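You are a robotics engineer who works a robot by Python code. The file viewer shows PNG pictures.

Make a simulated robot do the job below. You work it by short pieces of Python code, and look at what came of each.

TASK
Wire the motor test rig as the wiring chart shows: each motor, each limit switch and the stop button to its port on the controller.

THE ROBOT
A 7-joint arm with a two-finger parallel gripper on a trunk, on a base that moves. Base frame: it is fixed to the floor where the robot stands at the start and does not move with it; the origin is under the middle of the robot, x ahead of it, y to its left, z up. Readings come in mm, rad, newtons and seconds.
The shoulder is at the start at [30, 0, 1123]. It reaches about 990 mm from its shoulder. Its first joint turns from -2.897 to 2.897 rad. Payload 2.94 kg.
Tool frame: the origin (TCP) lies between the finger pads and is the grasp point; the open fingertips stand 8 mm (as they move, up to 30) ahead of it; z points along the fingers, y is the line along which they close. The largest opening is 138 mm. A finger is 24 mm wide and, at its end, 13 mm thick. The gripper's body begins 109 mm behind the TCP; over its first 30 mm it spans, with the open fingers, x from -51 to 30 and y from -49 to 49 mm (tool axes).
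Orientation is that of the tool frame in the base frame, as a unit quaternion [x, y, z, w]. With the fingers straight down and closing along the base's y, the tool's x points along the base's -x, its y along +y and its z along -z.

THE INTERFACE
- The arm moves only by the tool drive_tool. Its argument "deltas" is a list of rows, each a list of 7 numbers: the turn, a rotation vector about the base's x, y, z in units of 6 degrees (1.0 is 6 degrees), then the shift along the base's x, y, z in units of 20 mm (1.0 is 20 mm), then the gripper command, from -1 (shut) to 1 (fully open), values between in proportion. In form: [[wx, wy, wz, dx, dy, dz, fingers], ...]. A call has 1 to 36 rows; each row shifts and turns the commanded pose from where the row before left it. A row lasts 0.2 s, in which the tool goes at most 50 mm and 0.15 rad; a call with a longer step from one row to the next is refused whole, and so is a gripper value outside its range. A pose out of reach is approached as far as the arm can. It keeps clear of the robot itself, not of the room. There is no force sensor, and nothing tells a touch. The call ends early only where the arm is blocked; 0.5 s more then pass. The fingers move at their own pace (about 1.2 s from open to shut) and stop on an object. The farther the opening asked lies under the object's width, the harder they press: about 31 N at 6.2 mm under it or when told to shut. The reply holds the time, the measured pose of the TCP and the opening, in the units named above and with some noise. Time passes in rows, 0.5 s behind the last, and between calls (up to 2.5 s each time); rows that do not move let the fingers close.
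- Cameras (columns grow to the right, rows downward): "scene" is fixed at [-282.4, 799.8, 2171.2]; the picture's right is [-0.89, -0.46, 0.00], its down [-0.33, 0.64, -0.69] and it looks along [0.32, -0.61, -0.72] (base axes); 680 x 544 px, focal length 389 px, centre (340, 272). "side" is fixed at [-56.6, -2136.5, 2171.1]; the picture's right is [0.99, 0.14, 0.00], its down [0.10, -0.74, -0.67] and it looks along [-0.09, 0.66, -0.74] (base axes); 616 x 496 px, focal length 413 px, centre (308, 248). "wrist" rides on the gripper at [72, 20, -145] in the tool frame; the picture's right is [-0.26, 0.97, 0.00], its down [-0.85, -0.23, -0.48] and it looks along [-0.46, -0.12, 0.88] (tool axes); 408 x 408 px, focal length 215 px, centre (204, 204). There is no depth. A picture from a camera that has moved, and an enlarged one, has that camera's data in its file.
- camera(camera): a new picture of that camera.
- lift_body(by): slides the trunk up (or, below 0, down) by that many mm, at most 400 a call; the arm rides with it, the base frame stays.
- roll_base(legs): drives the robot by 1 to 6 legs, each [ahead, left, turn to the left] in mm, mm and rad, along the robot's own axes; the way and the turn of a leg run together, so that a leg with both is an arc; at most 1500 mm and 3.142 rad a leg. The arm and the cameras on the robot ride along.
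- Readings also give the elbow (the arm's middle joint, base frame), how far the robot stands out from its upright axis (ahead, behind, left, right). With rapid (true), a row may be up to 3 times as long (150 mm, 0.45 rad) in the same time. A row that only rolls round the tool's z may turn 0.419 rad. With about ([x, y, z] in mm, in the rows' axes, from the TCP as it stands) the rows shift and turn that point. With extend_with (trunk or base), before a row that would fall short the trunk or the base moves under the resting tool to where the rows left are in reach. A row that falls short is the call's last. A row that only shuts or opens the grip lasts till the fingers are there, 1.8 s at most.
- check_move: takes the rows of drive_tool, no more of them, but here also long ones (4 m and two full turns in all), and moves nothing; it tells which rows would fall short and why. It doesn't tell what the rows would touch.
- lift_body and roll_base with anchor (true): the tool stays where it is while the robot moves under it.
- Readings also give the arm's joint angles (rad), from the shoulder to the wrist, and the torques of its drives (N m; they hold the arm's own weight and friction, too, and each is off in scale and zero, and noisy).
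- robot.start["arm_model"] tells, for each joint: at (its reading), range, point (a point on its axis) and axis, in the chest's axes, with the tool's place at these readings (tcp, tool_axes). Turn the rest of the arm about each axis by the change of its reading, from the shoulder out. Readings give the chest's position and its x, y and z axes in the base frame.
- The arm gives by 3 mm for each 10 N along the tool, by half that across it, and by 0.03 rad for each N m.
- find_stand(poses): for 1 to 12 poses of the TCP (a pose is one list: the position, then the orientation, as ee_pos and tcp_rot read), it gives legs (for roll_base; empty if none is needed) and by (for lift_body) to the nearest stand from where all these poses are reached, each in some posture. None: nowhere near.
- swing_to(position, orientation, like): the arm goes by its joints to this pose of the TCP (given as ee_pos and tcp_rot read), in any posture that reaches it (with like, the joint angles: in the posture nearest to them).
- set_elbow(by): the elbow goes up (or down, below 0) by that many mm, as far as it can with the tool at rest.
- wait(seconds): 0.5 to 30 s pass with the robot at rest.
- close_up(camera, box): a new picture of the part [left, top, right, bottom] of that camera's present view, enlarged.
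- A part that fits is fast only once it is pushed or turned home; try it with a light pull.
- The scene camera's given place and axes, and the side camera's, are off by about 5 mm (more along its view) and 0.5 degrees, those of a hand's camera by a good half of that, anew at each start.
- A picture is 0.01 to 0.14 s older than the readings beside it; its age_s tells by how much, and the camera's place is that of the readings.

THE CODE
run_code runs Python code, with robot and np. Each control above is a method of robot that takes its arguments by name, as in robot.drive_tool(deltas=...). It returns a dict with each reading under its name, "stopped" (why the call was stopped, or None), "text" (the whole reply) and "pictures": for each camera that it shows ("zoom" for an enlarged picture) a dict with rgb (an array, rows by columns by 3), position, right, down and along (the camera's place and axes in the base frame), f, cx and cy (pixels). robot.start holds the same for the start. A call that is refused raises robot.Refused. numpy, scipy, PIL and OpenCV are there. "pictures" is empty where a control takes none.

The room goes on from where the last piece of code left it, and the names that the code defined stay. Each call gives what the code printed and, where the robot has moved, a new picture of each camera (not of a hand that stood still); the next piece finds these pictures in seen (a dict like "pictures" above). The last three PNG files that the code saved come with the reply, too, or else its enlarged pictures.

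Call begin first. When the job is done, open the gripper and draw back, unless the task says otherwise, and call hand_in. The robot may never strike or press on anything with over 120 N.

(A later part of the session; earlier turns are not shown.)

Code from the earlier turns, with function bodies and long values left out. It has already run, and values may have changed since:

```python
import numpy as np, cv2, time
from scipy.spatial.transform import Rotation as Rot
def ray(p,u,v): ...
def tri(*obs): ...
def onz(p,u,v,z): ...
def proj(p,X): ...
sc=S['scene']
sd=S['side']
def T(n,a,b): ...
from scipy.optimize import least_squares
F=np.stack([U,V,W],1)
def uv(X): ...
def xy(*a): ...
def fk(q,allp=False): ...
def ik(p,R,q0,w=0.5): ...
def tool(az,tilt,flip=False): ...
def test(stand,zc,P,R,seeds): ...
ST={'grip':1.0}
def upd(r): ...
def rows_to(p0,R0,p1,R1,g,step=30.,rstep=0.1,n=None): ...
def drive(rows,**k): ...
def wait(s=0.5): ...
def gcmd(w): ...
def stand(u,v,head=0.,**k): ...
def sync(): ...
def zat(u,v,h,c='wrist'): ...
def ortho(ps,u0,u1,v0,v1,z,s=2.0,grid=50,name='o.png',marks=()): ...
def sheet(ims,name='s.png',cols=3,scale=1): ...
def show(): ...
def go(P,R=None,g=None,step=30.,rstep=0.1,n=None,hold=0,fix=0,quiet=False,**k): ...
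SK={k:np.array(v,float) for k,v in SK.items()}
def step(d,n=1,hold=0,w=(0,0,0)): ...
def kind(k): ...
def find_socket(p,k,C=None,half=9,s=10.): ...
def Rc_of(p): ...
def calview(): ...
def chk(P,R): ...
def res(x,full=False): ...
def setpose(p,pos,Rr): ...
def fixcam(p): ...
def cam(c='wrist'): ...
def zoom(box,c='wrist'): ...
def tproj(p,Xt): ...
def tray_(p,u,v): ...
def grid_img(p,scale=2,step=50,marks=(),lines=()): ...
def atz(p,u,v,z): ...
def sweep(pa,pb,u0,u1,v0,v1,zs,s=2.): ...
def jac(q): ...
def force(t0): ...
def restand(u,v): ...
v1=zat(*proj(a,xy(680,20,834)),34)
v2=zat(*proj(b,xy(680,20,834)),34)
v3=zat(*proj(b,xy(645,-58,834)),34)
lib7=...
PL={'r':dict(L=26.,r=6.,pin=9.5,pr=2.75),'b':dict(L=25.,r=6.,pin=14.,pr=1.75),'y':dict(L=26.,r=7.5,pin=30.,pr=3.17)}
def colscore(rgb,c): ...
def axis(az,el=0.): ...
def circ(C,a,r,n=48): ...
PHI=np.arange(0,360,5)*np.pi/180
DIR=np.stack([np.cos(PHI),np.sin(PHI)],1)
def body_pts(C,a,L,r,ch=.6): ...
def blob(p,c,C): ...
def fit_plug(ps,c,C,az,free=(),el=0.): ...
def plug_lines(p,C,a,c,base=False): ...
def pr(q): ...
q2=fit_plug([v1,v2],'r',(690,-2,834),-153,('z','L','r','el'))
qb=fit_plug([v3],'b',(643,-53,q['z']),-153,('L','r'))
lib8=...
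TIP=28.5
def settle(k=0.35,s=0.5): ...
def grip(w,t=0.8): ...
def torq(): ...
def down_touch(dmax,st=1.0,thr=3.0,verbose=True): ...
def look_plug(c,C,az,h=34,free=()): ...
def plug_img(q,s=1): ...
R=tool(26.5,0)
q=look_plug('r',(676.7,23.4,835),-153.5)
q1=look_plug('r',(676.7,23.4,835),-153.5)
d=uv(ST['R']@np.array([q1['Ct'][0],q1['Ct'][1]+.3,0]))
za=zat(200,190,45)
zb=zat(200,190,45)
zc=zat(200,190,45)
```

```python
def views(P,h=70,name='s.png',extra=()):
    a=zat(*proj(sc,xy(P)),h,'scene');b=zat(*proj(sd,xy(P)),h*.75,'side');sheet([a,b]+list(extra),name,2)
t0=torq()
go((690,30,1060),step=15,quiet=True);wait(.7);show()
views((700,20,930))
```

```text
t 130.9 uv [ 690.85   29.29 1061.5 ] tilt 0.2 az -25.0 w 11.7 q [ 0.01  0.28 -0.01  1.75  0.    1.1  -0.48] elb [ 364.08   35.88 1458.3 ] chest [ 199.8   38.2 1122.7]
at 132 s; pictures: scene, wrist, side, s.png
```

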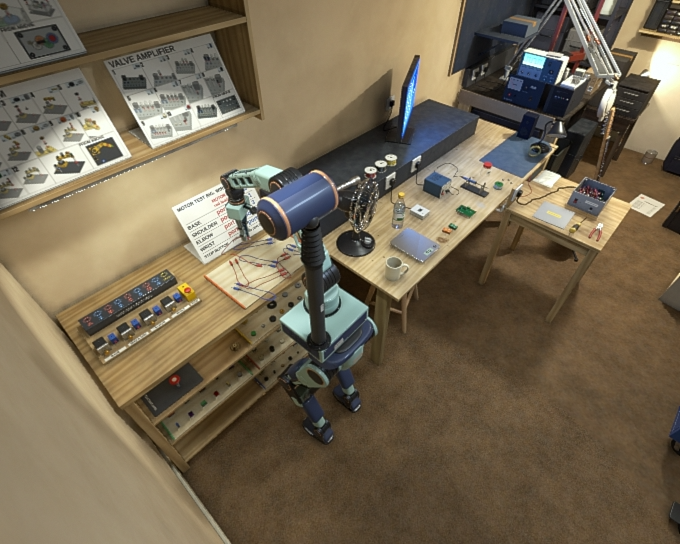

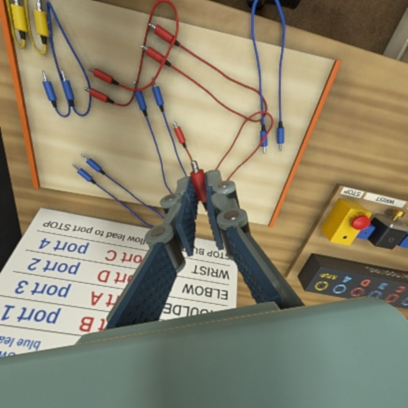

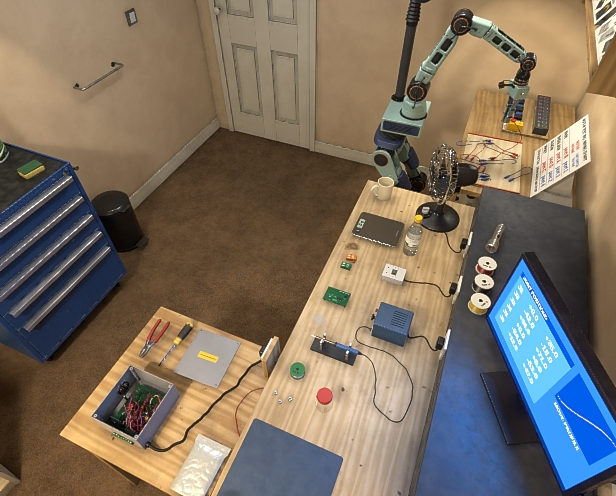

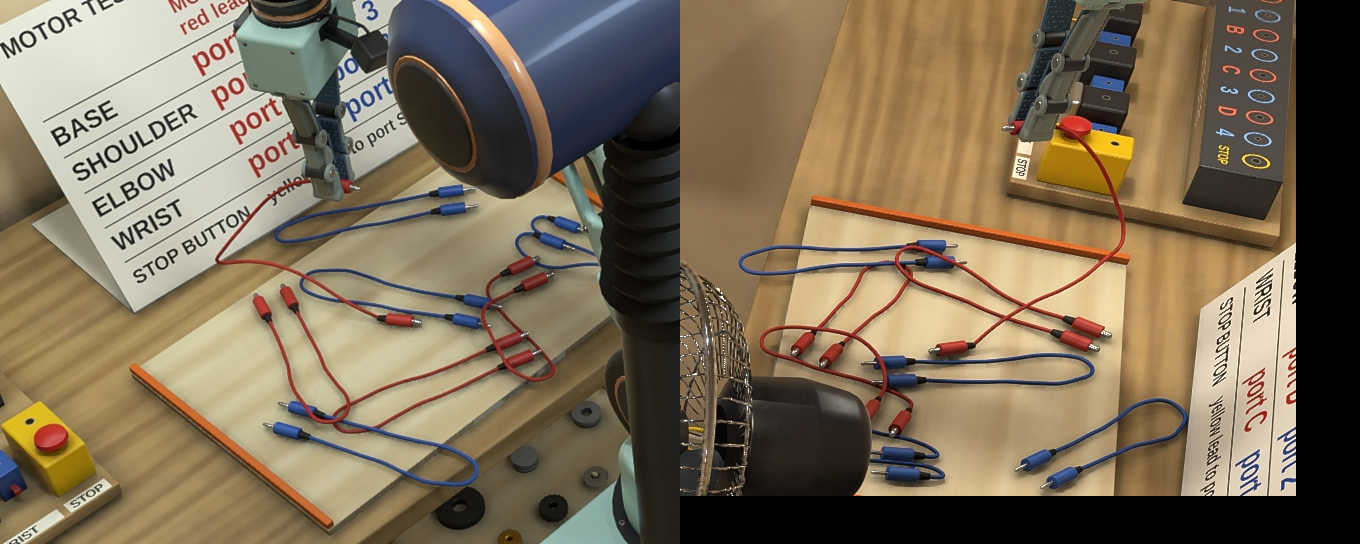

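```python
go((670,30,1270),step=15,quiet=True);wait(1.5);show()
views((690,20,1050),90)
```

```text
t 139.4 uv [ 670.29   30.11 1270.9 ] tilt 0.2 az -25.0 w 11.7 q [ 0.01  0.17 -0.01  1.29 -0.    1.67 -0.48] elb [ 325.31   37.17 1469.9 ] chest [ 199.8   38.2 1122.7]
at 140 s; pictures: scene, wrist, side, s.png
```

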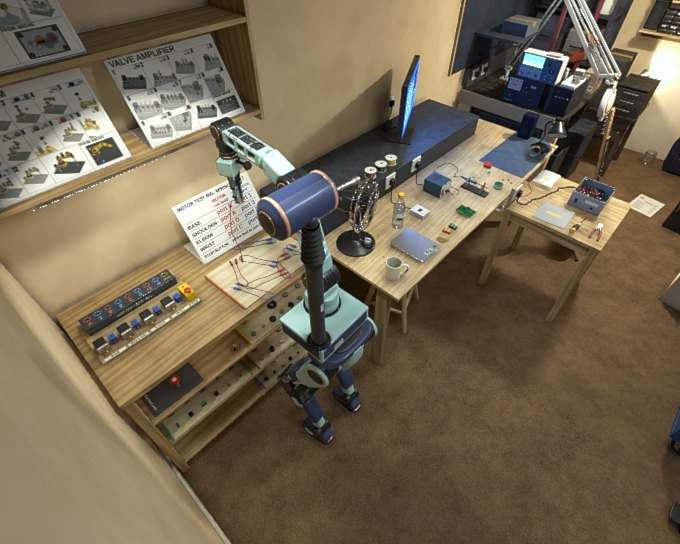

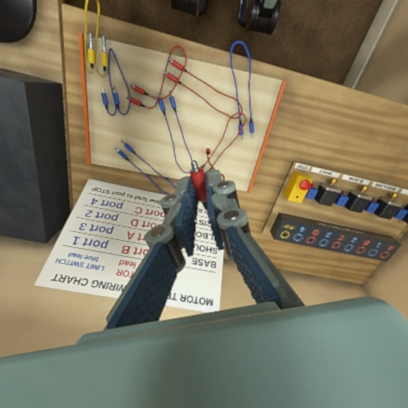

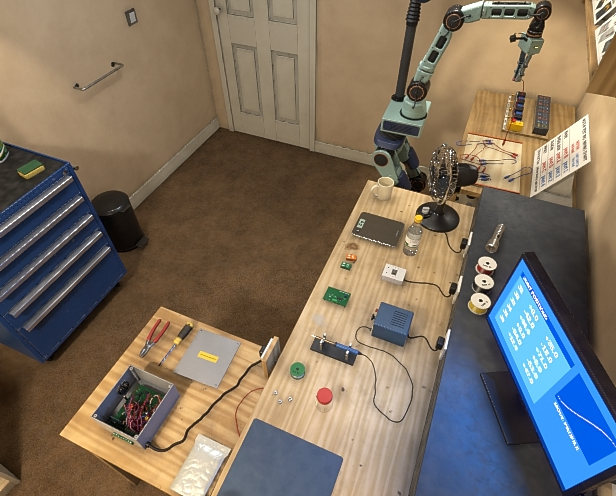

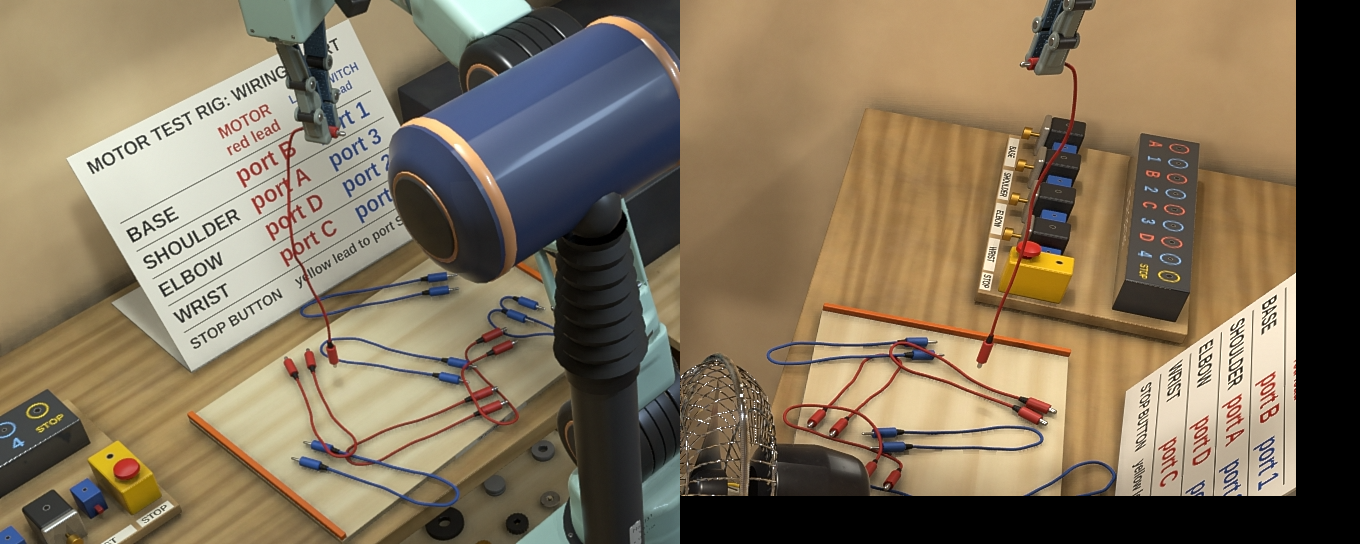

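```python
go((625,30,1290),tool(-90,0),step=15,rstep=0.08,quiet=True);wait(1.);show()
restand(200,420)
go((630,300,1290),tool(-90,0),step=15,quiet=True);wait(2.);show()
views((640,350,1050),90)
```

```text
t 146.2 uv [ 624.97   28.69 1291.1 ] tilt 0.4 az 70.3 w 11.7 q [-0.09  0.06 -0.12  1.38  0.01  1.71  1.53] elb [ 282.89   39.94 1481.8 ] chest [ 199.8   38.2 1122.7]
stand drift [0. 0. 0.]
t 152.5 uv [ 625.06  413.85 1291.3 ] tilt 0.3 az 51.8 w 11.7 q [-0.09  0.06 -0.12  1.38  0.01  1.71  1.53] elb [ 282.09  422.83 1479.3 ] chest [ 197.88  421.44 1123.  ]
t 156.8 uv [ 628.13  299.1  1288.1 ] tilt 0.3 az -101.6 w 11.7 q [ 0.08  0.13 -0.25  1.3   0.03  1.72  1.24] elb [ 307.03  408.87 1478.4 ] chest [ 197.88  421.44 1123.  ]
at 157 s; pictures: scene, wrist, side, s.png
```

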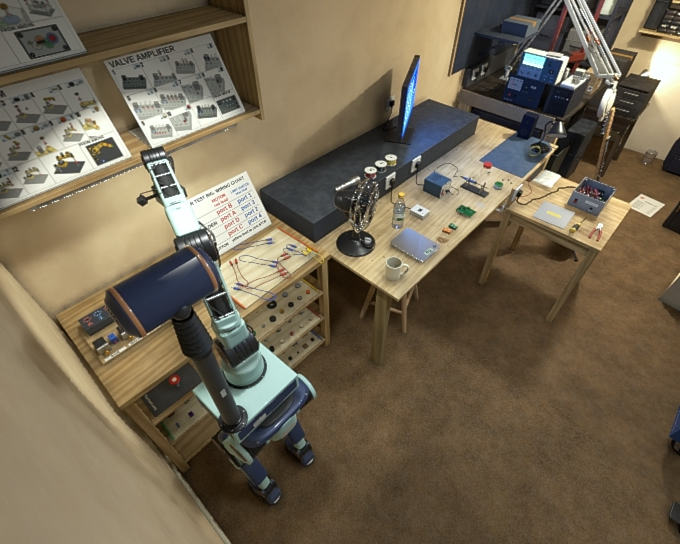

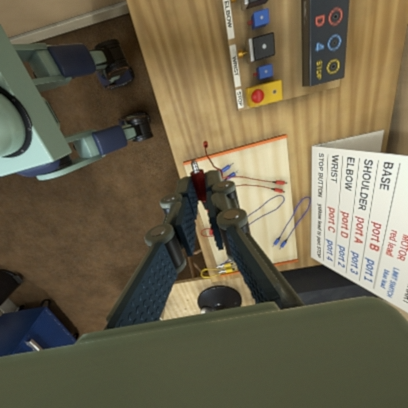

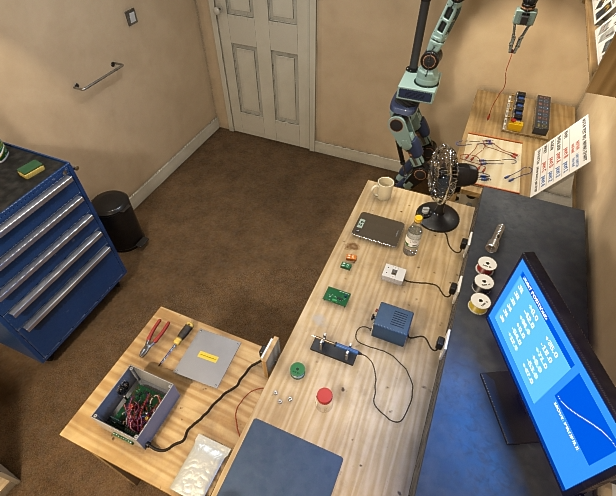

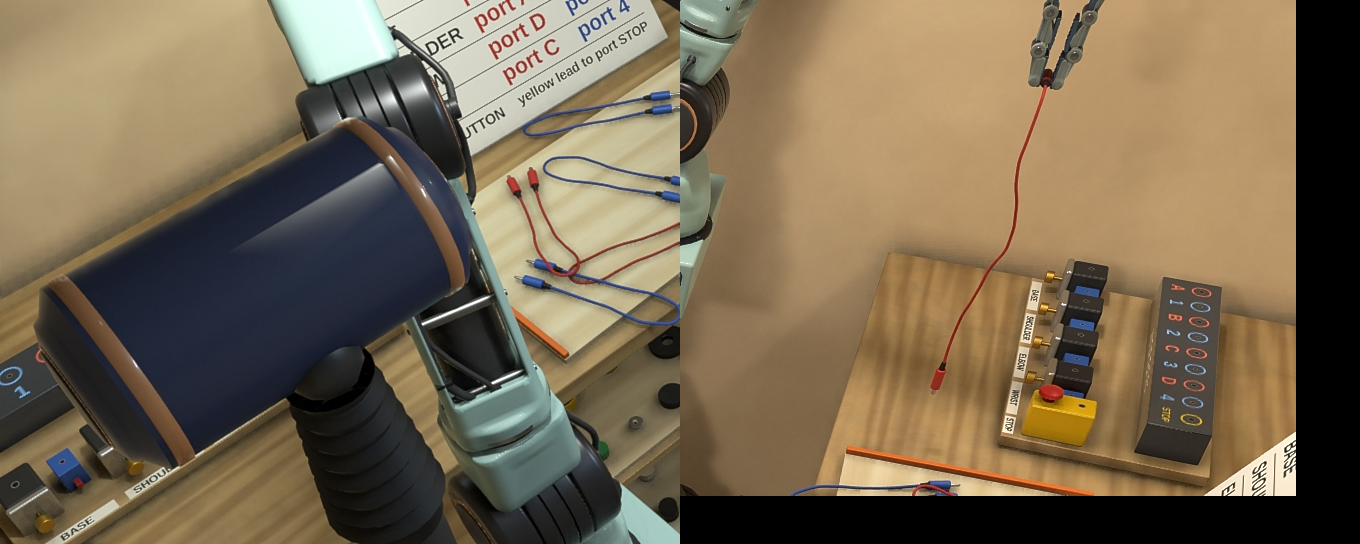

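```python
def path(pts,R=None,step=15.,rstep=.08):
    rows=[];p=ST['pc'];Rc=ST['Rc']
    for P in pts:
        if isinstance(P,tuple) and len(P)==2: P,Rn=P
        else: Rn=Rc
        rows+=rows_to(p,Rc,xy(P),Rn,ST['grip'],step,rstep);p=xy(P);Rc=Rn
    r=drive(rows);ST['pc']=p;ST['Rc']=Rc
    e=uv(ST['p']-p)
    if np.linalg.norm(e)>6: print('  err',e)
    return r
settle(.7)
path([(640,300,1240),(640,350,1190),(640,450,1110),(640,560,990),(640,620,900),(640,630,858)]);settle(.5,1.);show()
v1=zat(*proj(sd,xy(660,450,830)),50,'side')
hit,f=down_touch(14,1.5)
step((0,0,1.5));grip(24);step((0,0,25),n=3);wait(1.);q=look_plug('r',(640,630,825),90);pr(q)
v2=zat(*proj(sd,xy(660,450,830)),50,'side');sheet([v1,v2,plug_img(q)],cols=2)
```

```text
t 168.3 uv [640.44 629.5  859.4 ] tilt 0.4 az 85.5 w 11.7 q [-0.45  0.61  0.02  1.93 -0.01  0.61  2.04] elb [ 439.86  523.86 1399.5 ] chest [ 197.88  421.44 1123.  ]
 touch [(857.2, 857.3, 0.7), (855.7, 856.4, 0.6), (854.2, 853.9, 1.0), (852.7, 852.3, 0.8), (851.2, 851.4, 1.0), (849.7, 849.6, 0.8), (848.2, 848.9, 0.3), (846.7, 848.8, -2.0), (845.2, 848.7, -5.9)]
{'u': 639.61, 'v': 631.55, 'z': 825.0, 'az': 89.75, 'el': 0.0, 'L': 25.5, 'r': 5.75, 'rms': 0.52}
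at 181 s; pictures: scene, wrist, side, s.png
```

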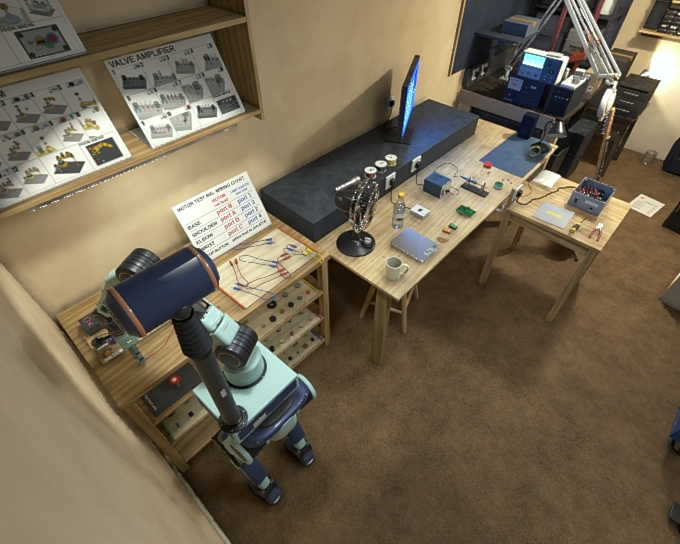

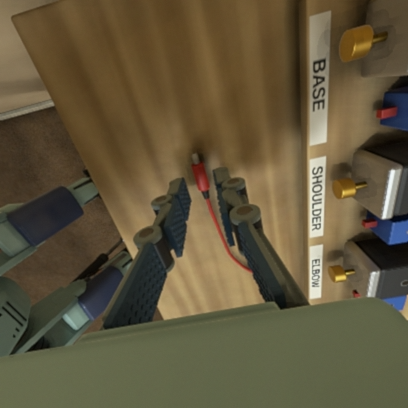

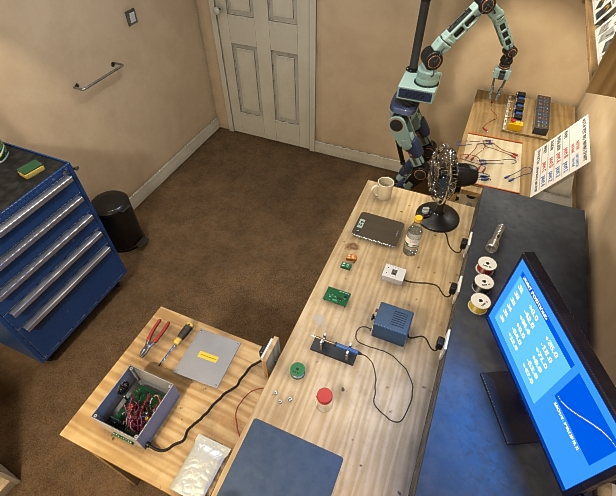

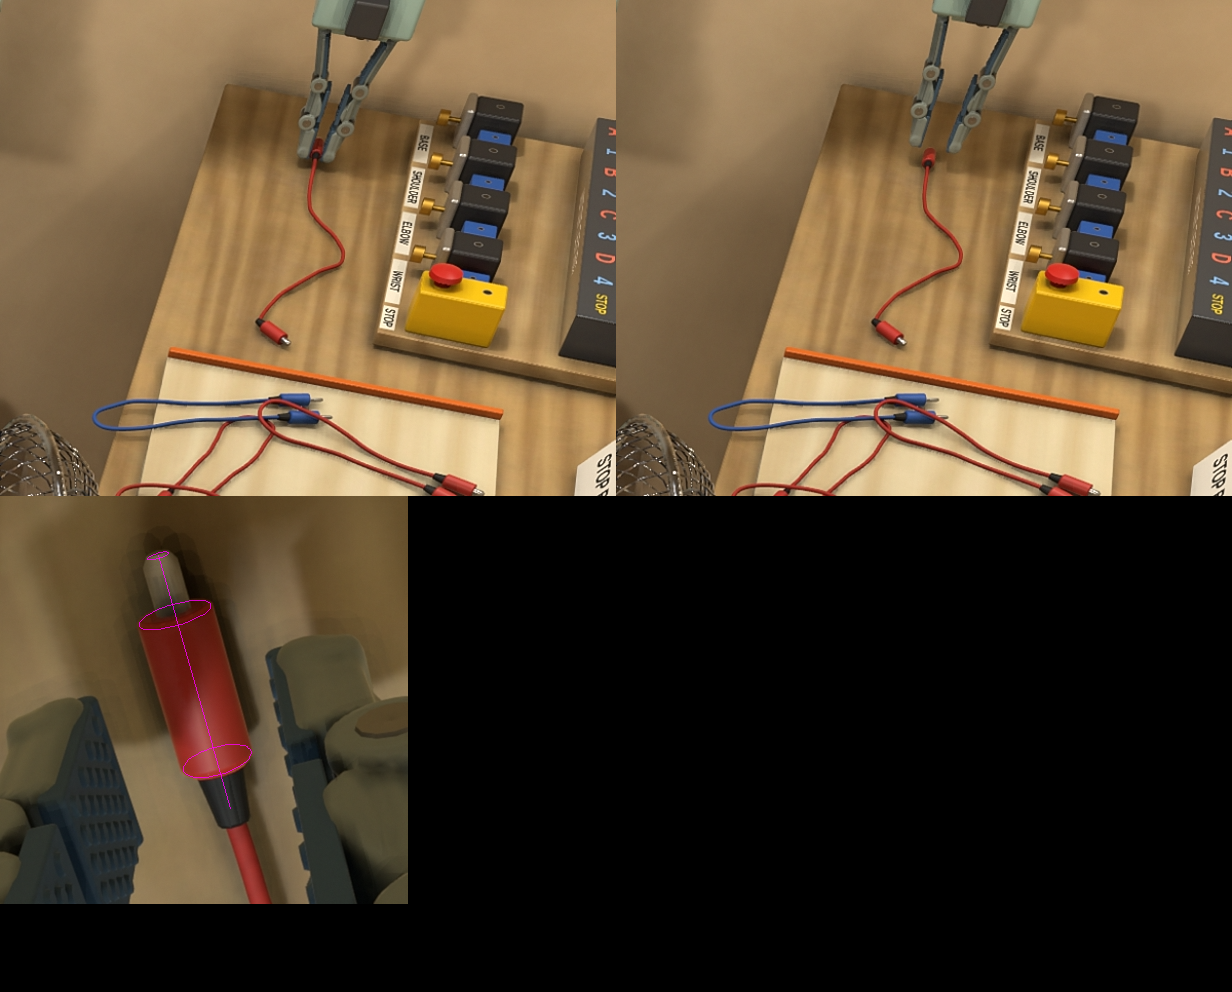

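```python
lib9 = r'''
def pnp(p0,ks=None,maxn=8,half=6,verbose=True):
    """refine the camera pose of p0 against the rig; returns corrected picture and (dp, dR)"""
    obs=[];cand=[]
    for k in (ks or SK):
        if k in USED: continue
        if (xy(SK[k])-p0['position'])@p0['along']<30: continue
        a=proj(p0,xy(SK[k]))
        if 12<a[0]<396 and 12<a[1]<295: cand.append((k,a))
    for k,a in cand:
        z=zat(*a,34);P,nrm,s_,im=find_socket(z,k,half=half)
        if s_>0.8: obs.append((k,nrm))
    R0=Rc_of(p0);pos0=p0['position']
    def f(x):
        Rr=Rot.from_rotvec(x[3:]).as_matrix()@R0;o=[]
        for k,nrm in obs:
            q=(xy(SK[k])-pos0-x[:3])@Rr;o+=list((q[:2]/q[2]-nrm)*215.4/0.03)
        return np.r_[o,x[:3]/1.5,x[3:]/0.003]
    s=least_squares(f,np.zeros(6),loss='soft_l1',x_scale=[1,1,1,.003,.003,.003])
    p=setpose(dict(p0),pos0+s.x[:3],Rot.from_rotvec(s.x[3:]).as_matrix()@R0)
    if verbose: print(' pnp',[k for k,_ in obs],'dtcp',uv(p['tcp']-p0['tcp']),'drot',np.degrees(uv(s.x[3:])),'rms %.3f'%(np.sqrt(np.mean(s.fun[:-6]**2))*.03 if obs else 0))
    return p
def samepose(z,p): return setpose(z,p['position'],Rc_of(p))
'''
USED=set()
open('lib9.py','w').write(lib9); exec(lib9)
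go((640,630,960),quiet=True);grip(138,0.5)
go((720,560,960),tool(0,0),quiet=True);settle()
p0=cam();p=pnp(p0)
z=samepose(zat(*proj(p,xy(640,631,826)),34),p)
go((600,520,960),tool(0,0),quiet=True);settle()
p0=cam();p=pnp(p0)
z2=samepose(zat(*proj(p,xy(640,631,826)),34),p)
q=fit_plug([z,z2],'r',(640,631,826),90,('z','L','r','el'));pr(q)
sheet([z,z2,(colscore(z['rgb'],'r')*255).astype(np.uint8),(colscore(z2['rgb'],'r')*255).astype(np.uint8)],cols=4,scale=.8)
```

```text
pnp ['A', '1', 'mS', 'mE', 'lB', 'lS', 'lE'] dtcp [ 0.3  -0.32  0.57] drot [0.03 0.05 0.08] rms 0.004
 pnp ['mS', 'mE', 'lB', 'lS', 'lE'] dtcp [0.1  0.36 0.05] drot [-0.05  0.02  0.07] rms 0.003
{'u': 640.03, 'v': 630.31, 'z': 828.42, 'az': 90.33, 'el': -7.95, 'L': 20.5, 'r': 5.99, 'rms': 2.68}
at 190 s; pictures: scene, wrist, side, s.png
```

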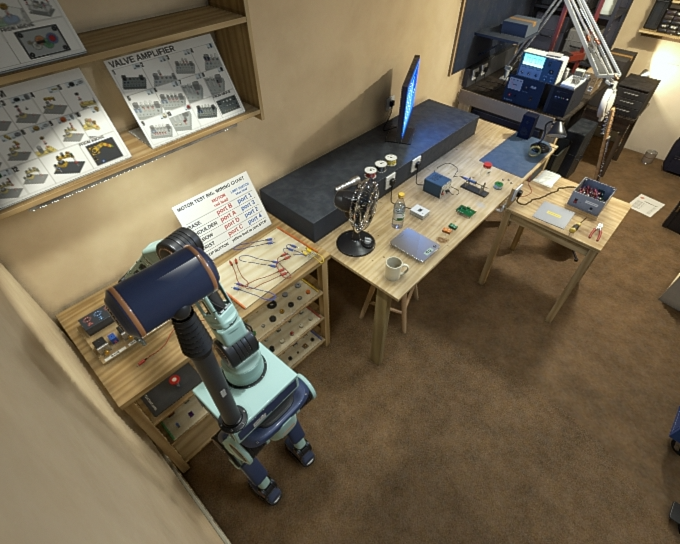

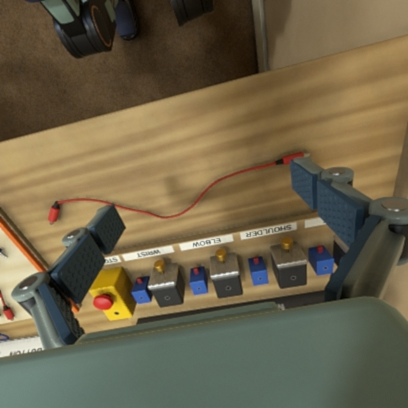

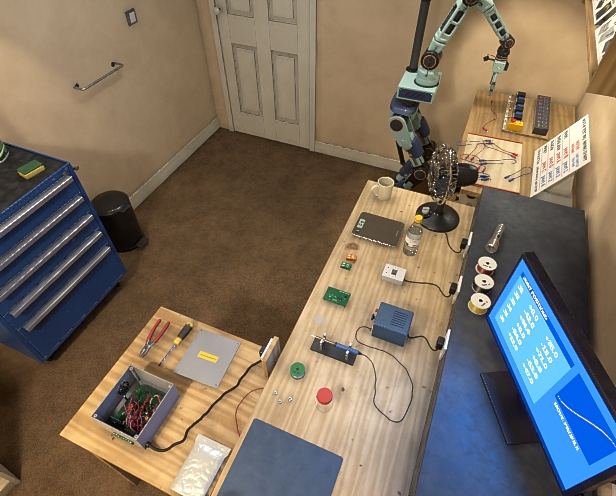

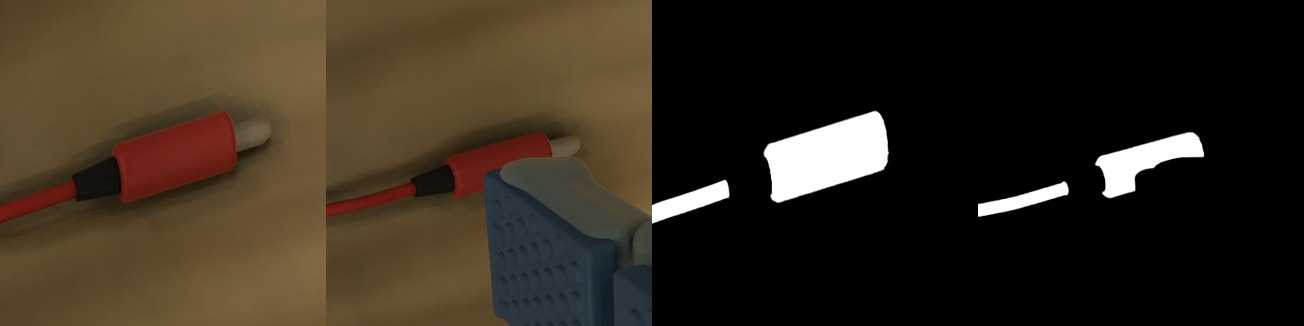

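```python
go((600,620,940),tool(0,0),quiet=True);settle()
p0=cam();p=pnp(p0)
z2=samepose(zat(*proj(p,xy(640,631,826)),34),p)
q=fit_plug([z,z2],'r',(640,631,826),90,('z','L','r','el'));pr(q)
q=fit_plug([z,z2],'r',(640,631,826),90,('z','L','r'));pr(q)
sheet([grid_img(v,1,0,lines=plug_lines(v,q['C'],q['a'],'r')) for v in (z,z2)])
TH=55.
def pick_pose(C,az,c,th=TH,clear=0.0):
    """TCP pose (furniture axes) with the pad's lower corner on the table beside the plug's rear half"""
    d=PL[c];a=axis(az);R=tool(az,th,True);Rf=F.T@R
    a0=-2.5-24*np.cos(np.radians(th))
    corner=np.array(C)+a*(d['L']/2+a0)+np.array([0,0,-d['r']+clear])
    return corner-Rf@np.array([-12,0,TIP]),R
P,R=pick_pose(q['C'],q['az'],'r');print(P)
print(chk(P+[0,0,80],R))
```

```text
pnp ['mB', 'lB'] dtcp [0.22 0.74 0.06] drot [ 0.03 -0.01  0.04] rms 0.000
{'u': 640.03, 'v': 632.61, 'z': 829.18, 'az': 90.09, 'el': -2.23, 'L': 25.95, 'r': 5.79, 'rms': 0.14}
{'u': 640.04, 'v': 632.6, 'z': 829.16, 'az': 90.39, 'el': 0.0, 'L': 25.99, 'r': 5.75, 'rms': 0.15}
[640.18 612.62 849.58]
{'stopped': None, 'text': 'every row is in reach', 'every row is in reach': '', 'pictures': {}}
at 191 s; pictures: scene, wrist, side, s.png
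```

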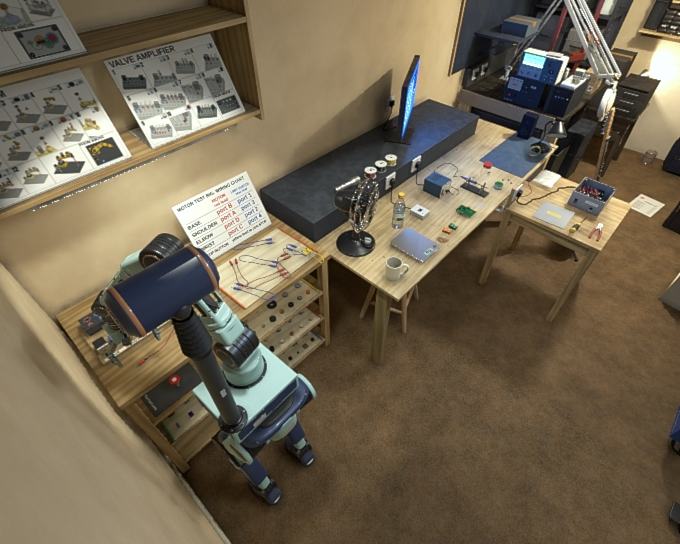

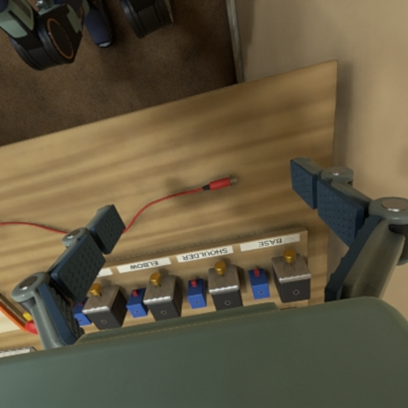

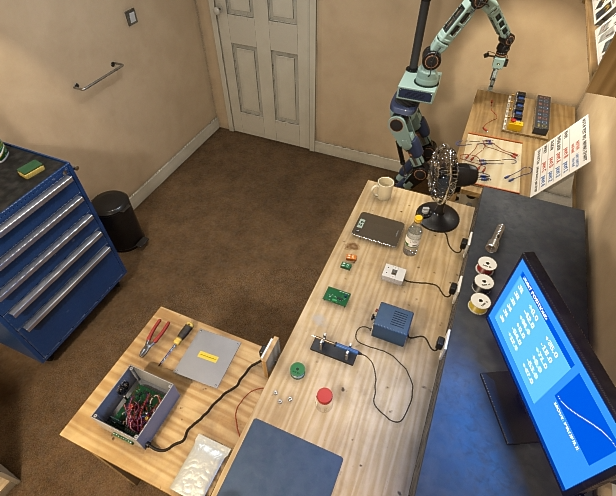

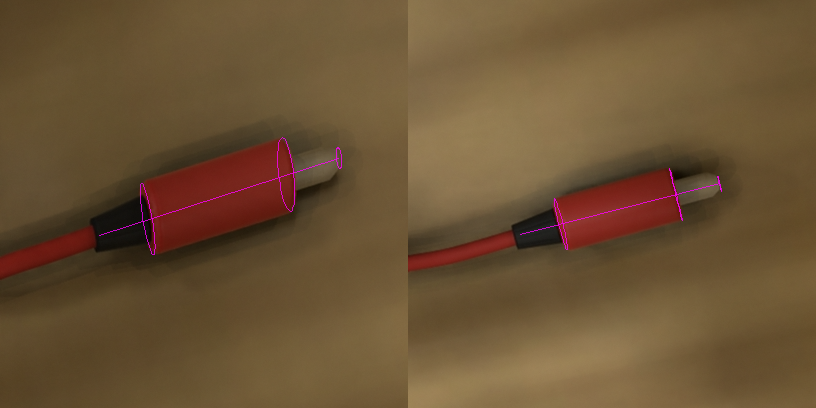

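```python
ZS=[z];PS=[]
for P,R in [((740,600,990),tool(0,0)),((720,520,980),tool(70,0)),((700,640,980),tool(-60,0)),((660,620,1020),tool(0,0))]:
    go(P,R,quiet=True);settle(s=.8);p0=cam();p=pnp(p0);PS.append(p)
    ZS.append(samepose(zat(*proj(p,xy(640,632,828)),34),p))
for v in ZS:
    for zz in (824,829):
        q=fit_plug(v,'r',(640,632,zz),90,('L','r'));pr(q)
sheet(ZS,cols=5,scale=.66)
```

```text
pnp ['A', '1', 'B', '2', 'C', '3', 'D', 'mS', 'mE', 'lB', 'lS', 'lW', 'stop'] dtcp [-0.42 -0.3  -0.16] drot [ 0.04  0.01 -0.05] rms 0.002
 pnp ['1', 'B', '3', 'D', 'mB', 'mS', 'mE', 'mW', 'lB', 'lS', 'lE', 'lW'] dtcp [-0.41 -1.31  0.11] drot [ 0.07 -0.   -0.02] rms 0.004
 pnp ['C', 'mB', 'mS', 'mE', 'lB', 'lS', 'lE'] dtcp [ 0.58 -0.32  1.27] drot [ 0.03  0.03 -0.  ] rms 0.003
 pnp ['A', '1', 'B', 'mB', 'mS', 'mE', 'mW', 'lB', 'lS', 'lE'] dtcp [ 0.4   0.31 -0.08] drot [ 0.02 -0.02  0.04] rms 0.004
{'u': 639.9, 'v': 633.6, 'z': 824.0, 'az': 89.84, 'el': 0.0, 'L': 26.34, 'r': 5.92, 'rms': 0.07}
{'u': 640.05, 'v': 632.68, 'z': 829.0, 'az': 89.84, 'el': 0.0, 'L': 25.88, 'r': 5.82, 'rms': 0.07}
{'u': 639.59, 'v': 632.85, 'z': 824.0, 'az': 89.74, 'el': 0.0, 'L': 26.47, 'r': 5.89, 'rms': 0.1}
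{'u': 640.05, 'v': 632.66, 'z': 829.0, 'az': 89.74, 'el': 0.0, 'L': 26.06, 'r': 5.79, 'rms': 0.09}
{'u': 641.03, 'v': 633.62, 'z': 824.0, 'az': 79.53, 'el': 0.0, 'L': 18.82, 'r': 5.32, 'rms': 0.92}
{'u': 641.55, 'v': 630.47, 'z': 829.0, 'az': 79.6, 'el': 0.0, 'L': 17.73, 'r': 5.18, 'rms': 0.84}
{'u': 639.28, 'v': 631.04, 'z': 824.0, 'az': 89.69, 'el': 0.0, 'L': 26.35, 'r': 5.93, 'rms': 0.14}
{'u': 640.02, 'v': 632.41, 'z': 829.0, 'az': 89.75, 'el': 0.0, 'L': 25.93, 'r': 5.83, 'rms': 0.14}
{'u': 640.81, 'v': 632.54, 'z': 824.0, 'az': 90.45, 'el': 0.0, 'L': 26.39, 'r': 5.83, 'rms': 0.13}
{'u': 640.07, 'v': 632.67, 'z': 829.0, 'az': 90.45, 'el': 0.0, 'L': 26.02, 'r': 5.75, 'rms': 0.13}
at 206 s; pictures: scene, wrist, side, s.png
```

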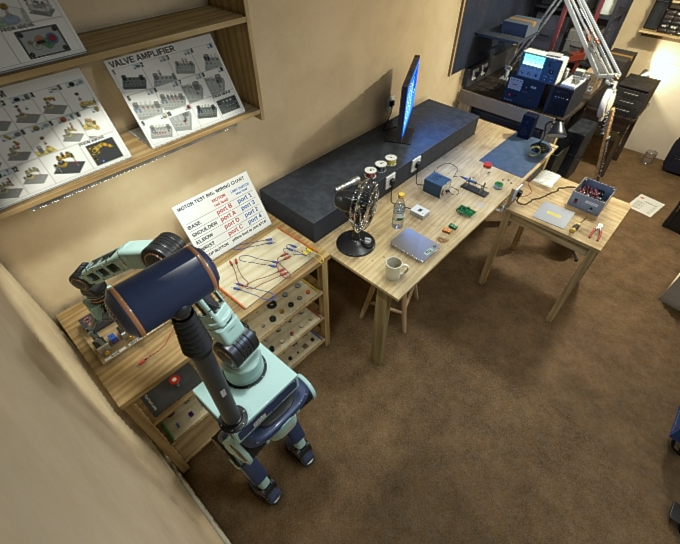

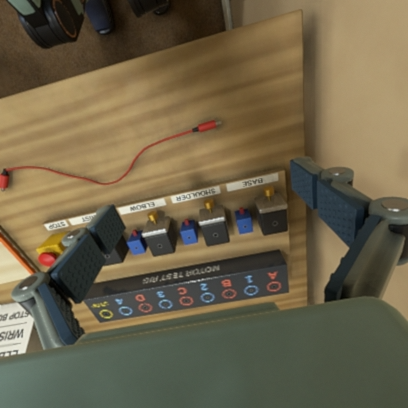

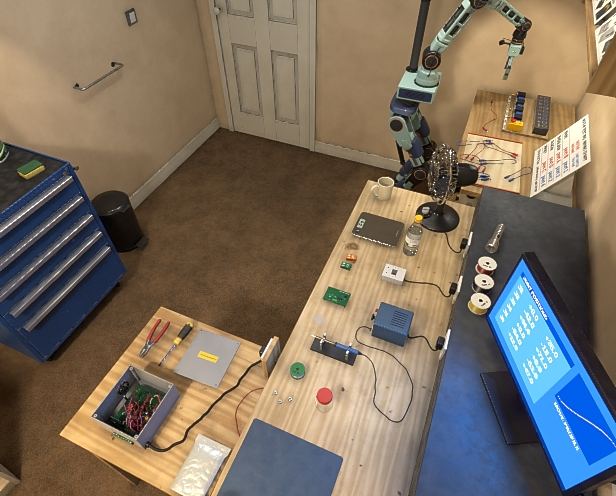

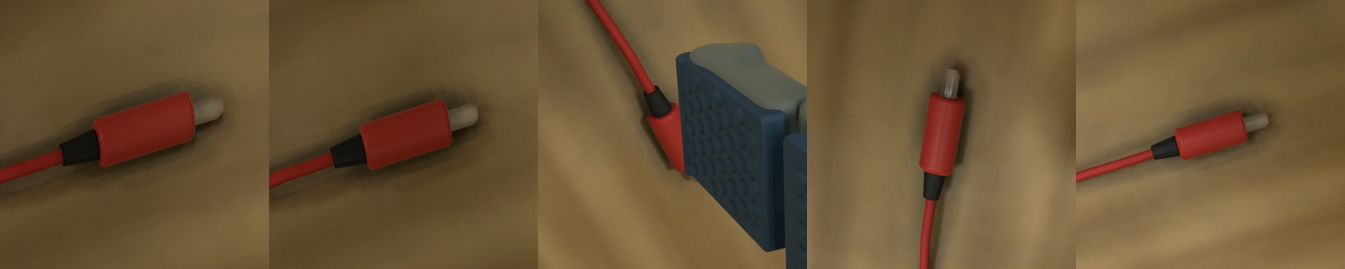

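```python
PL['r'].update(L=26.,r=5.78);TIP=24.3;ZT=823.3
for zz in (832,835,838,841):
    pr(fit_plug(q1['im'],'r',(677,23,zz),-153,('L','r')))
    pr(fit_plug(za,'r',(677,23,zz),-153,('L','r')))
print(uv(za['tcp']),uv(q1['im']['tcp']))
zs=np.arange(816,830,1.)
for i,j in ((0,3),(0,2),(1,2)):
    c=sweep(PS[i],PS[j],560,610,560,680,zs,1.5);print(c)
c=sweep(ZS[1],ZS[3],615,632,600,670,zs,3);print(c)
print(zs)
```

```text
{'u': 678.89, 'v': 24.18, 'z': 832.0, 'az': -152.86, 'el': 0.0, 'L': 26.24, 'r': 5.91, 'rms': 0.11}
{'u': 678.38, 'v': 24.01, 'z': 832.0, 'az': -153.22, 'el': 0.0, 'L': 26.23, 'r': 5.85, 'rms': 0.18}
{'u': 677.69, 'v': 23.99, 'z': 835.0, 'az': -152.87, 'el': 0.0, 'L': 25.91, 'r': 5.8, 'rms': 0.1}
{'u': 677.1, 'v': 23.78, 'z': 835.0, 'az': -153.22, 'el': 0.0, 'L': 25.79, 'r': 5.75, 'rms': 0.18}
{'u': 676.52, 'v': 23.8, 'z': 838.0, 'az': -152.86, 'el': 0.0, 'L': 25.49, 'r': 5.72, 'rms': 0.11}
{'u': 675.79, 'v': 23.53, 'z': 838.0, 'az': -153.22, 'el': 0.0, 'L': 25.45, 'r': 5.63, 'rms': 0.18}
{'u': 675.34, 'v': 23.61, 'z': 841.0, 'az': -152.86, 'el': 0.0, 'L': 25.1, 'r': 5.63, 'rms': 0.1}
{'u': 674.51, 'v': 23.3, 'z': 841.0, 'az': -153.22, 'el': 0.0, 'L': 25.0, 'r': 5.53, 'rms': 0.17}
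[678.87  23.37 858.43] [675.98  24.6  881.59]
[0.2  0.2  0.2  0.2  0.2  0.2  0.19 0.18 0.17 0.16 0.15 0.14 0.13 0.11]
[0.2  0.2  0.2  0.2  0.19 0.19 0.19 0.19 0.18 0.18 0.18 0.17 0.17 0.16]
[0.34 0.33 0.32 0.32 0.31 0.31 0.3  0.3  0.3  0.3  0.3  0.3  0.31 0.31]
[0.77 0.79 0.8  0.81 0.82 0.82 0.82 0.81 0.78 0.73 0.64 0.53 0.41 0.29]
[816. 817. 818. 819. 820. 821. 822. 823. 824. 825. 826. 827. 828. 829.]
at 206 s; pictures: none, as the robot has not moved
```

```python
def csweep(pa,pb,u0,u1,v0,v1,zs,c='r',s=3.):
    out=[]
    for z in zs:
        a,b=[cv2.GaussianBlur(colscore(ortho(p,u0,u1,v0,v1,z,s,0,None),c),(0,0),2).ravel() for p in (pa,pb)]
        out.append(np.corrcoef(a,b)[0,1])
    return np.array(out)
zs=np.arange(816,850,.5)
for v0 in range(380,640,30):
    o=[]
    for i,j in ((0,3),(0,1),(2,3)):
        c=np.nan_to_num(csweep(PS[i],PS[j],600,730,v0,v0+30,zs));o.append((float(zs[np.argmax(c)]),round(float(c.max()),2)))
    print(v0,o)
ims=[ortho(PS[i],500,760,560,790,823,2.5,name=None) for i in (0,3)]
sheet(ims)
```

```text
380 [(827.0, 0.99), (827.0, 0.99), (825.5, 0.95)]
410 [(825.5, 0.97), (825.5, 0.99), (823.5, 0.99)]
440 [(824.0, 0.99), (824.5, 0.99), (824.5, 0.99)]
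470 [(825.0, 0.99), (825.5, 0.99), (825.5, 0.97)]
500 [(826.0, 0.99), (826.0, 0.99), (826.0, 0.99)]
530 [(825.0, 0.99), (824.0, 0.99), (824.5, 0.99)]
560 [(826.5, 0.97), (831.0, 0.99), (826.5, 0.94)]
590 [(830.5, 0.98), (831.5, 0.98), (830.0, 0.98)]
620 [(829.0, 1.0), (827.5, 0.87), (829.5, 0.99)]
at 206 s; pictures: s.png
```

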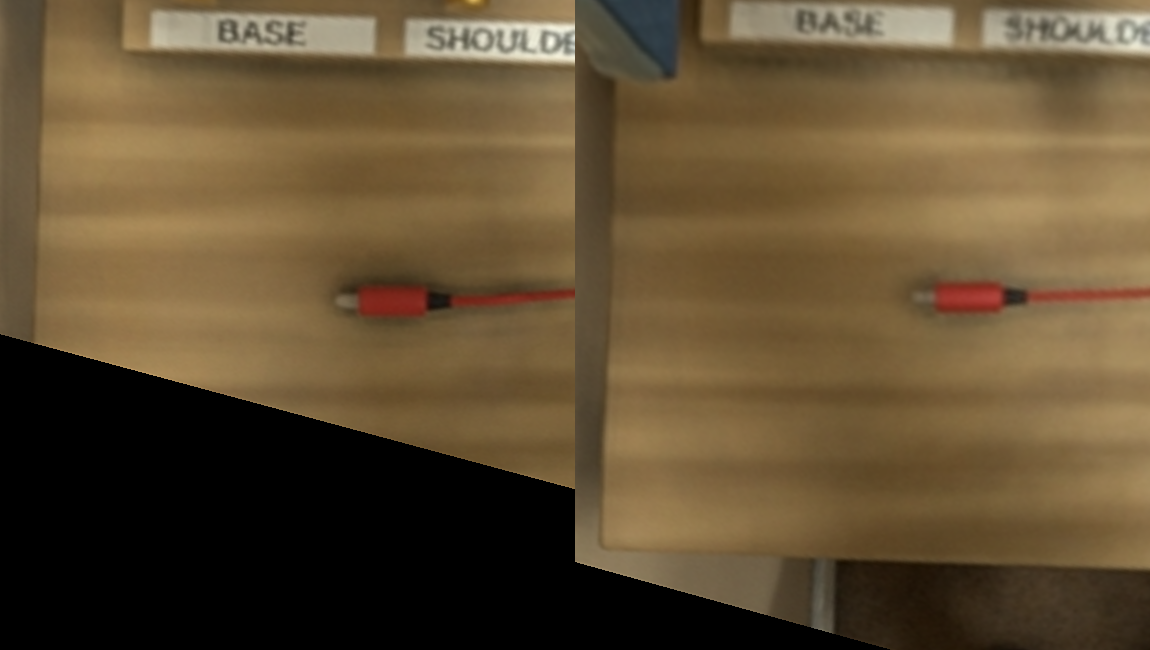

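```python
ZT=823.2
C=np.array([640.05,632.65,829.0]);P,R=pick_pose(C,89.9,'r');print(P)
go((640,600,980),tool(-90,0),g=gcmd(26),quiet=True);show()
go(P+[0,0,70],R,quiet=True);settle();show()
go(P+[0,0,15],R,step=10,quiet=True);print(settle());show()
q=look_plug('r',C,90);pr(q);print(q['Ct'],q['at'])
v=zat(*proj(sd,xy(640,520,900)),50,'side')
sheet([plug_img(q),v])
```

```text
[640.02 616.36 846.99]
t 210.0 uv [641.77 600.82 979.7 ] tilt 0.2 az -173.2 w 25.8 q [-0.35  0.36  0.07  1.9  -0.03  0.89  2.  ] elb [ 376.1   477.59 1446.8 ] chest [ 198.48  422.4  1122.6 ]
t 213.0 uv [639.42 616.61 917.  ] tilt 55.1 az 89.8 w 25.8 q [0.52 0.74 0.53 2.09 0.98 0.76 0.62] elb [ 466.36  307.26 1367.7 ] chest [ 198.7   423.59 1121.6 ]
[ 1.12 -0.47  0.51]
t 214.9 uv [641.14 615.89 862.5 ] tilt 54.9 az 89.9 w 25.8 q [0.51 0.89 0.51 2.06 0.99 0.69 0.52] elb [ 501.04  291.31 1323.3 ] chest [ 198.7   423.59 1121.6 ]
{'u': 639.86, 'v': 630.75, 'z': 829.0, 'az': 89.83, 'el': 0.0, 'L': 26.0, 'r': 5.78, 'rms': 0.64}
[-20.    -1.68  31.59] [ 0.57 -0.    0.82]
at 215 s; pictures: scene, wrist, side, s.png
```

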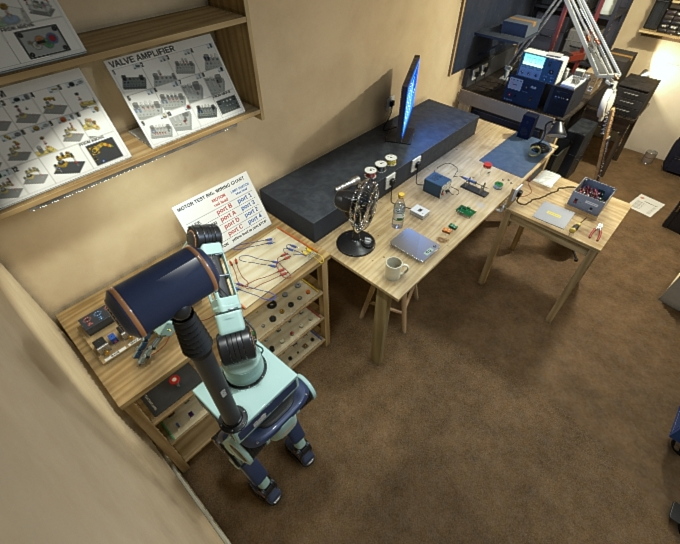

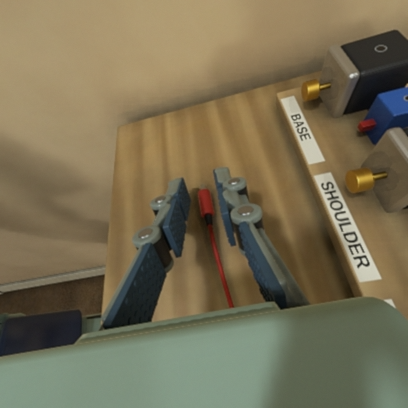

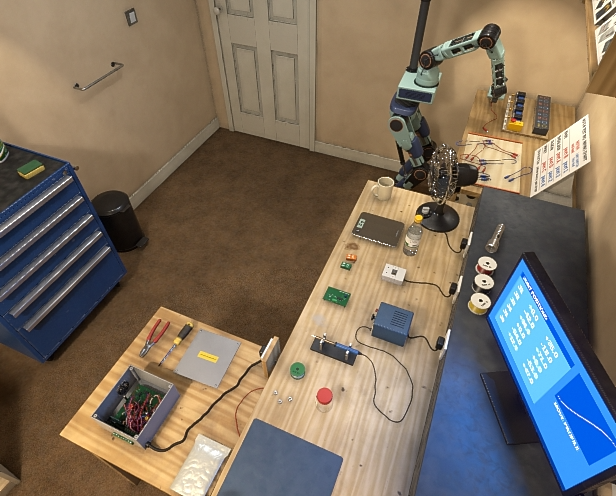

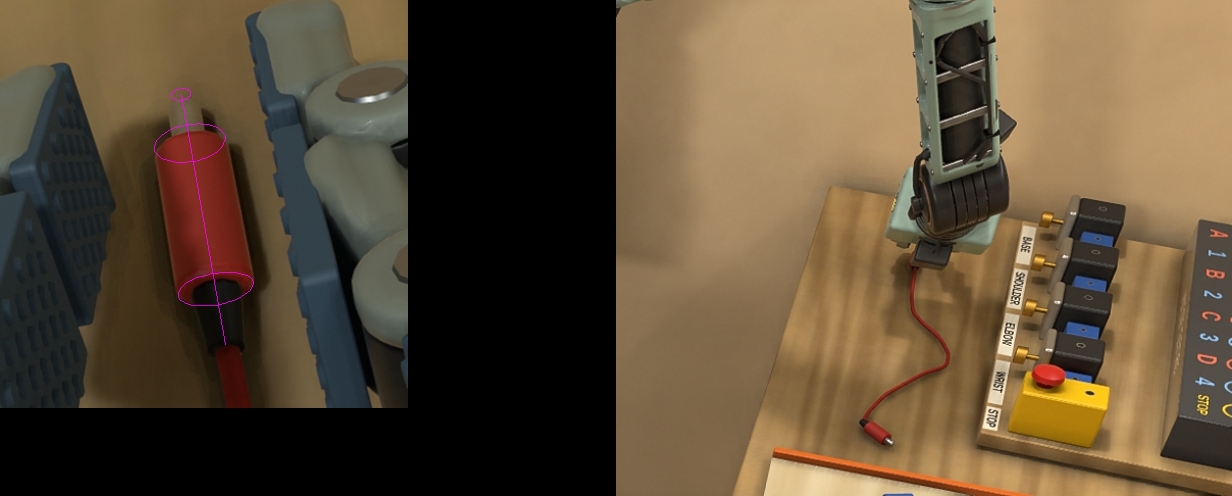

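```python
lib10 = r'''
def visible_idx(p,C,a,c):
    d=PL[c];L=d['L'];P=body_pts(C,a,L,d['r'])@F.T;px=proj(p,P);keep=np.ones(len(P),bool)
    toc=uv(p['position'])-C
    if toc@a<-L/2: occ=np.vstack([circ(C-a*L/2,a,d['r']*.66),circ(C-a*(L/2+9),a,2.6)]);idx=np.arange(len(P))>=len(P)//2
    elif toc@a>L/2: occ=np.vstack([circ(C+a*L/2,a,d['pr']),circ(C+a*(L/2+d['pin']),a,d['pr'])]);idx=np.arange(len(P))<len(P)//2
    else: return keep
    h=cv2.convexHull(proj(p,occ@F.T).astype(np.float32))
    for i in np.nonzero(idx)[0]:
        if cv2.pointPolygonTest(h,(float(px[i,0]),float(px[i,1])),False)>0: keep[i]=False
    return keep
def fit_plug(ps,c,C,az,free=(),el=0.):
    if isinstance(ps,dict): ps=[ps]
    C=np.array(C,float);bl=[blob(p,c,C) for p in ps];sup=[(b[0]@DIR.T).max(0)+.25 for b in bl]
    d=PL[c];par=dict(u=C[0],v=C[1],z=C[2],az=az,el=el,L=d['L'],r=d['r']);names=['u','v','az']+list(free)
    c0=uv(onz(ps[0],*bl[0][0].mean(0),C[2]));par['u'],par['v']=c0[:2]
    for it in range(2):
        kp=[visible_idx(p,np.array([par['u'],par['v'],par['z']]),axis(par['az'],par['el']),c) for p in ps]
        x0=np.array([par[n] for n in names])
        def f(x):
            q=dict(par);q.update(zip(names,x0+x));P=body_pts(np.array([q['u'],q['v'],q['z']]),axis(q['az'],q['el']),q['L'],q['r'])@F.T
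            return np.concatenate([((proj(p,P[k])@DIR.T).max(0)-s)/b[1] for p,s,b,k in zip(ps,sup,bl,kp)])
        s=least_squares(f,np.zeros(len(names)),loss='soft_l1',f_scale=.3);par.update(zip(names,x0+s.x));par['rms']=float(np.sqrt(np.mean(s.fun**2)))
    par['C']=np.array([par['u'],par['v'],par['z']]);par['a']=axis(par['az'],par['el']);par['c']=c
    return par
'''
open('lib10.py','w').write(lib10); exec(lib10)
q=look_plug('r',C,90,free=('el',));pr(q);im0=plug_img(q)
P,R=pick_pose(q['C'],90,'r');d=P-uv(q['im']['tcp']);print(d)
step(d+[0,0,5],n=2);wait(.5)
hit,f=down_touch(9)
step((0,0,1.5));wait(.5);show()
q=look_plug('r',C,90,free=('el',));pr(q);print(q['Ct'],q['at']);im1=plug_img(q)
sheet([im0,im1])
```

```text
{'u': 639.89, 'v': 630.94, 'z': 829.0, 'az': 91.02, 'el': -10.51, 'L': 26.0, 'r': 5.78, 'rms': 0.2}
[ -1.62  -1.74 -16.54]
 touch [(849.6, 850.3, -0.9), (848.6, 850.3, -0.2), (847.6, 848.2, 0.1), (846.6, 847.8, 0.0), (845.6, 847.4, -1.4), (844.6, 847.3, -3.2)]
t 222.9 uv [640.08 616.46 847.6 ] tilt 54.9 az 89.7 w 25.6 q [0.51 0.94 0.5  2.05 0.99 0.67 0.49] elb [ 506.97  285.03 1312.4 ] chest [ 198.61  423.57 1121.6 ]
{'u': 639.35, 'v': 631.86, 'z': 829.0, 'az': 90.94, 'el': -11.5, 'L': 26.0, 'r': 5.78, 'rms': 0.24}
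[-6.17 -0.15 23.57] [ 0.4  -0.02  0.92]
at 223 s; pictures: scene, wrist, side, s.png
```

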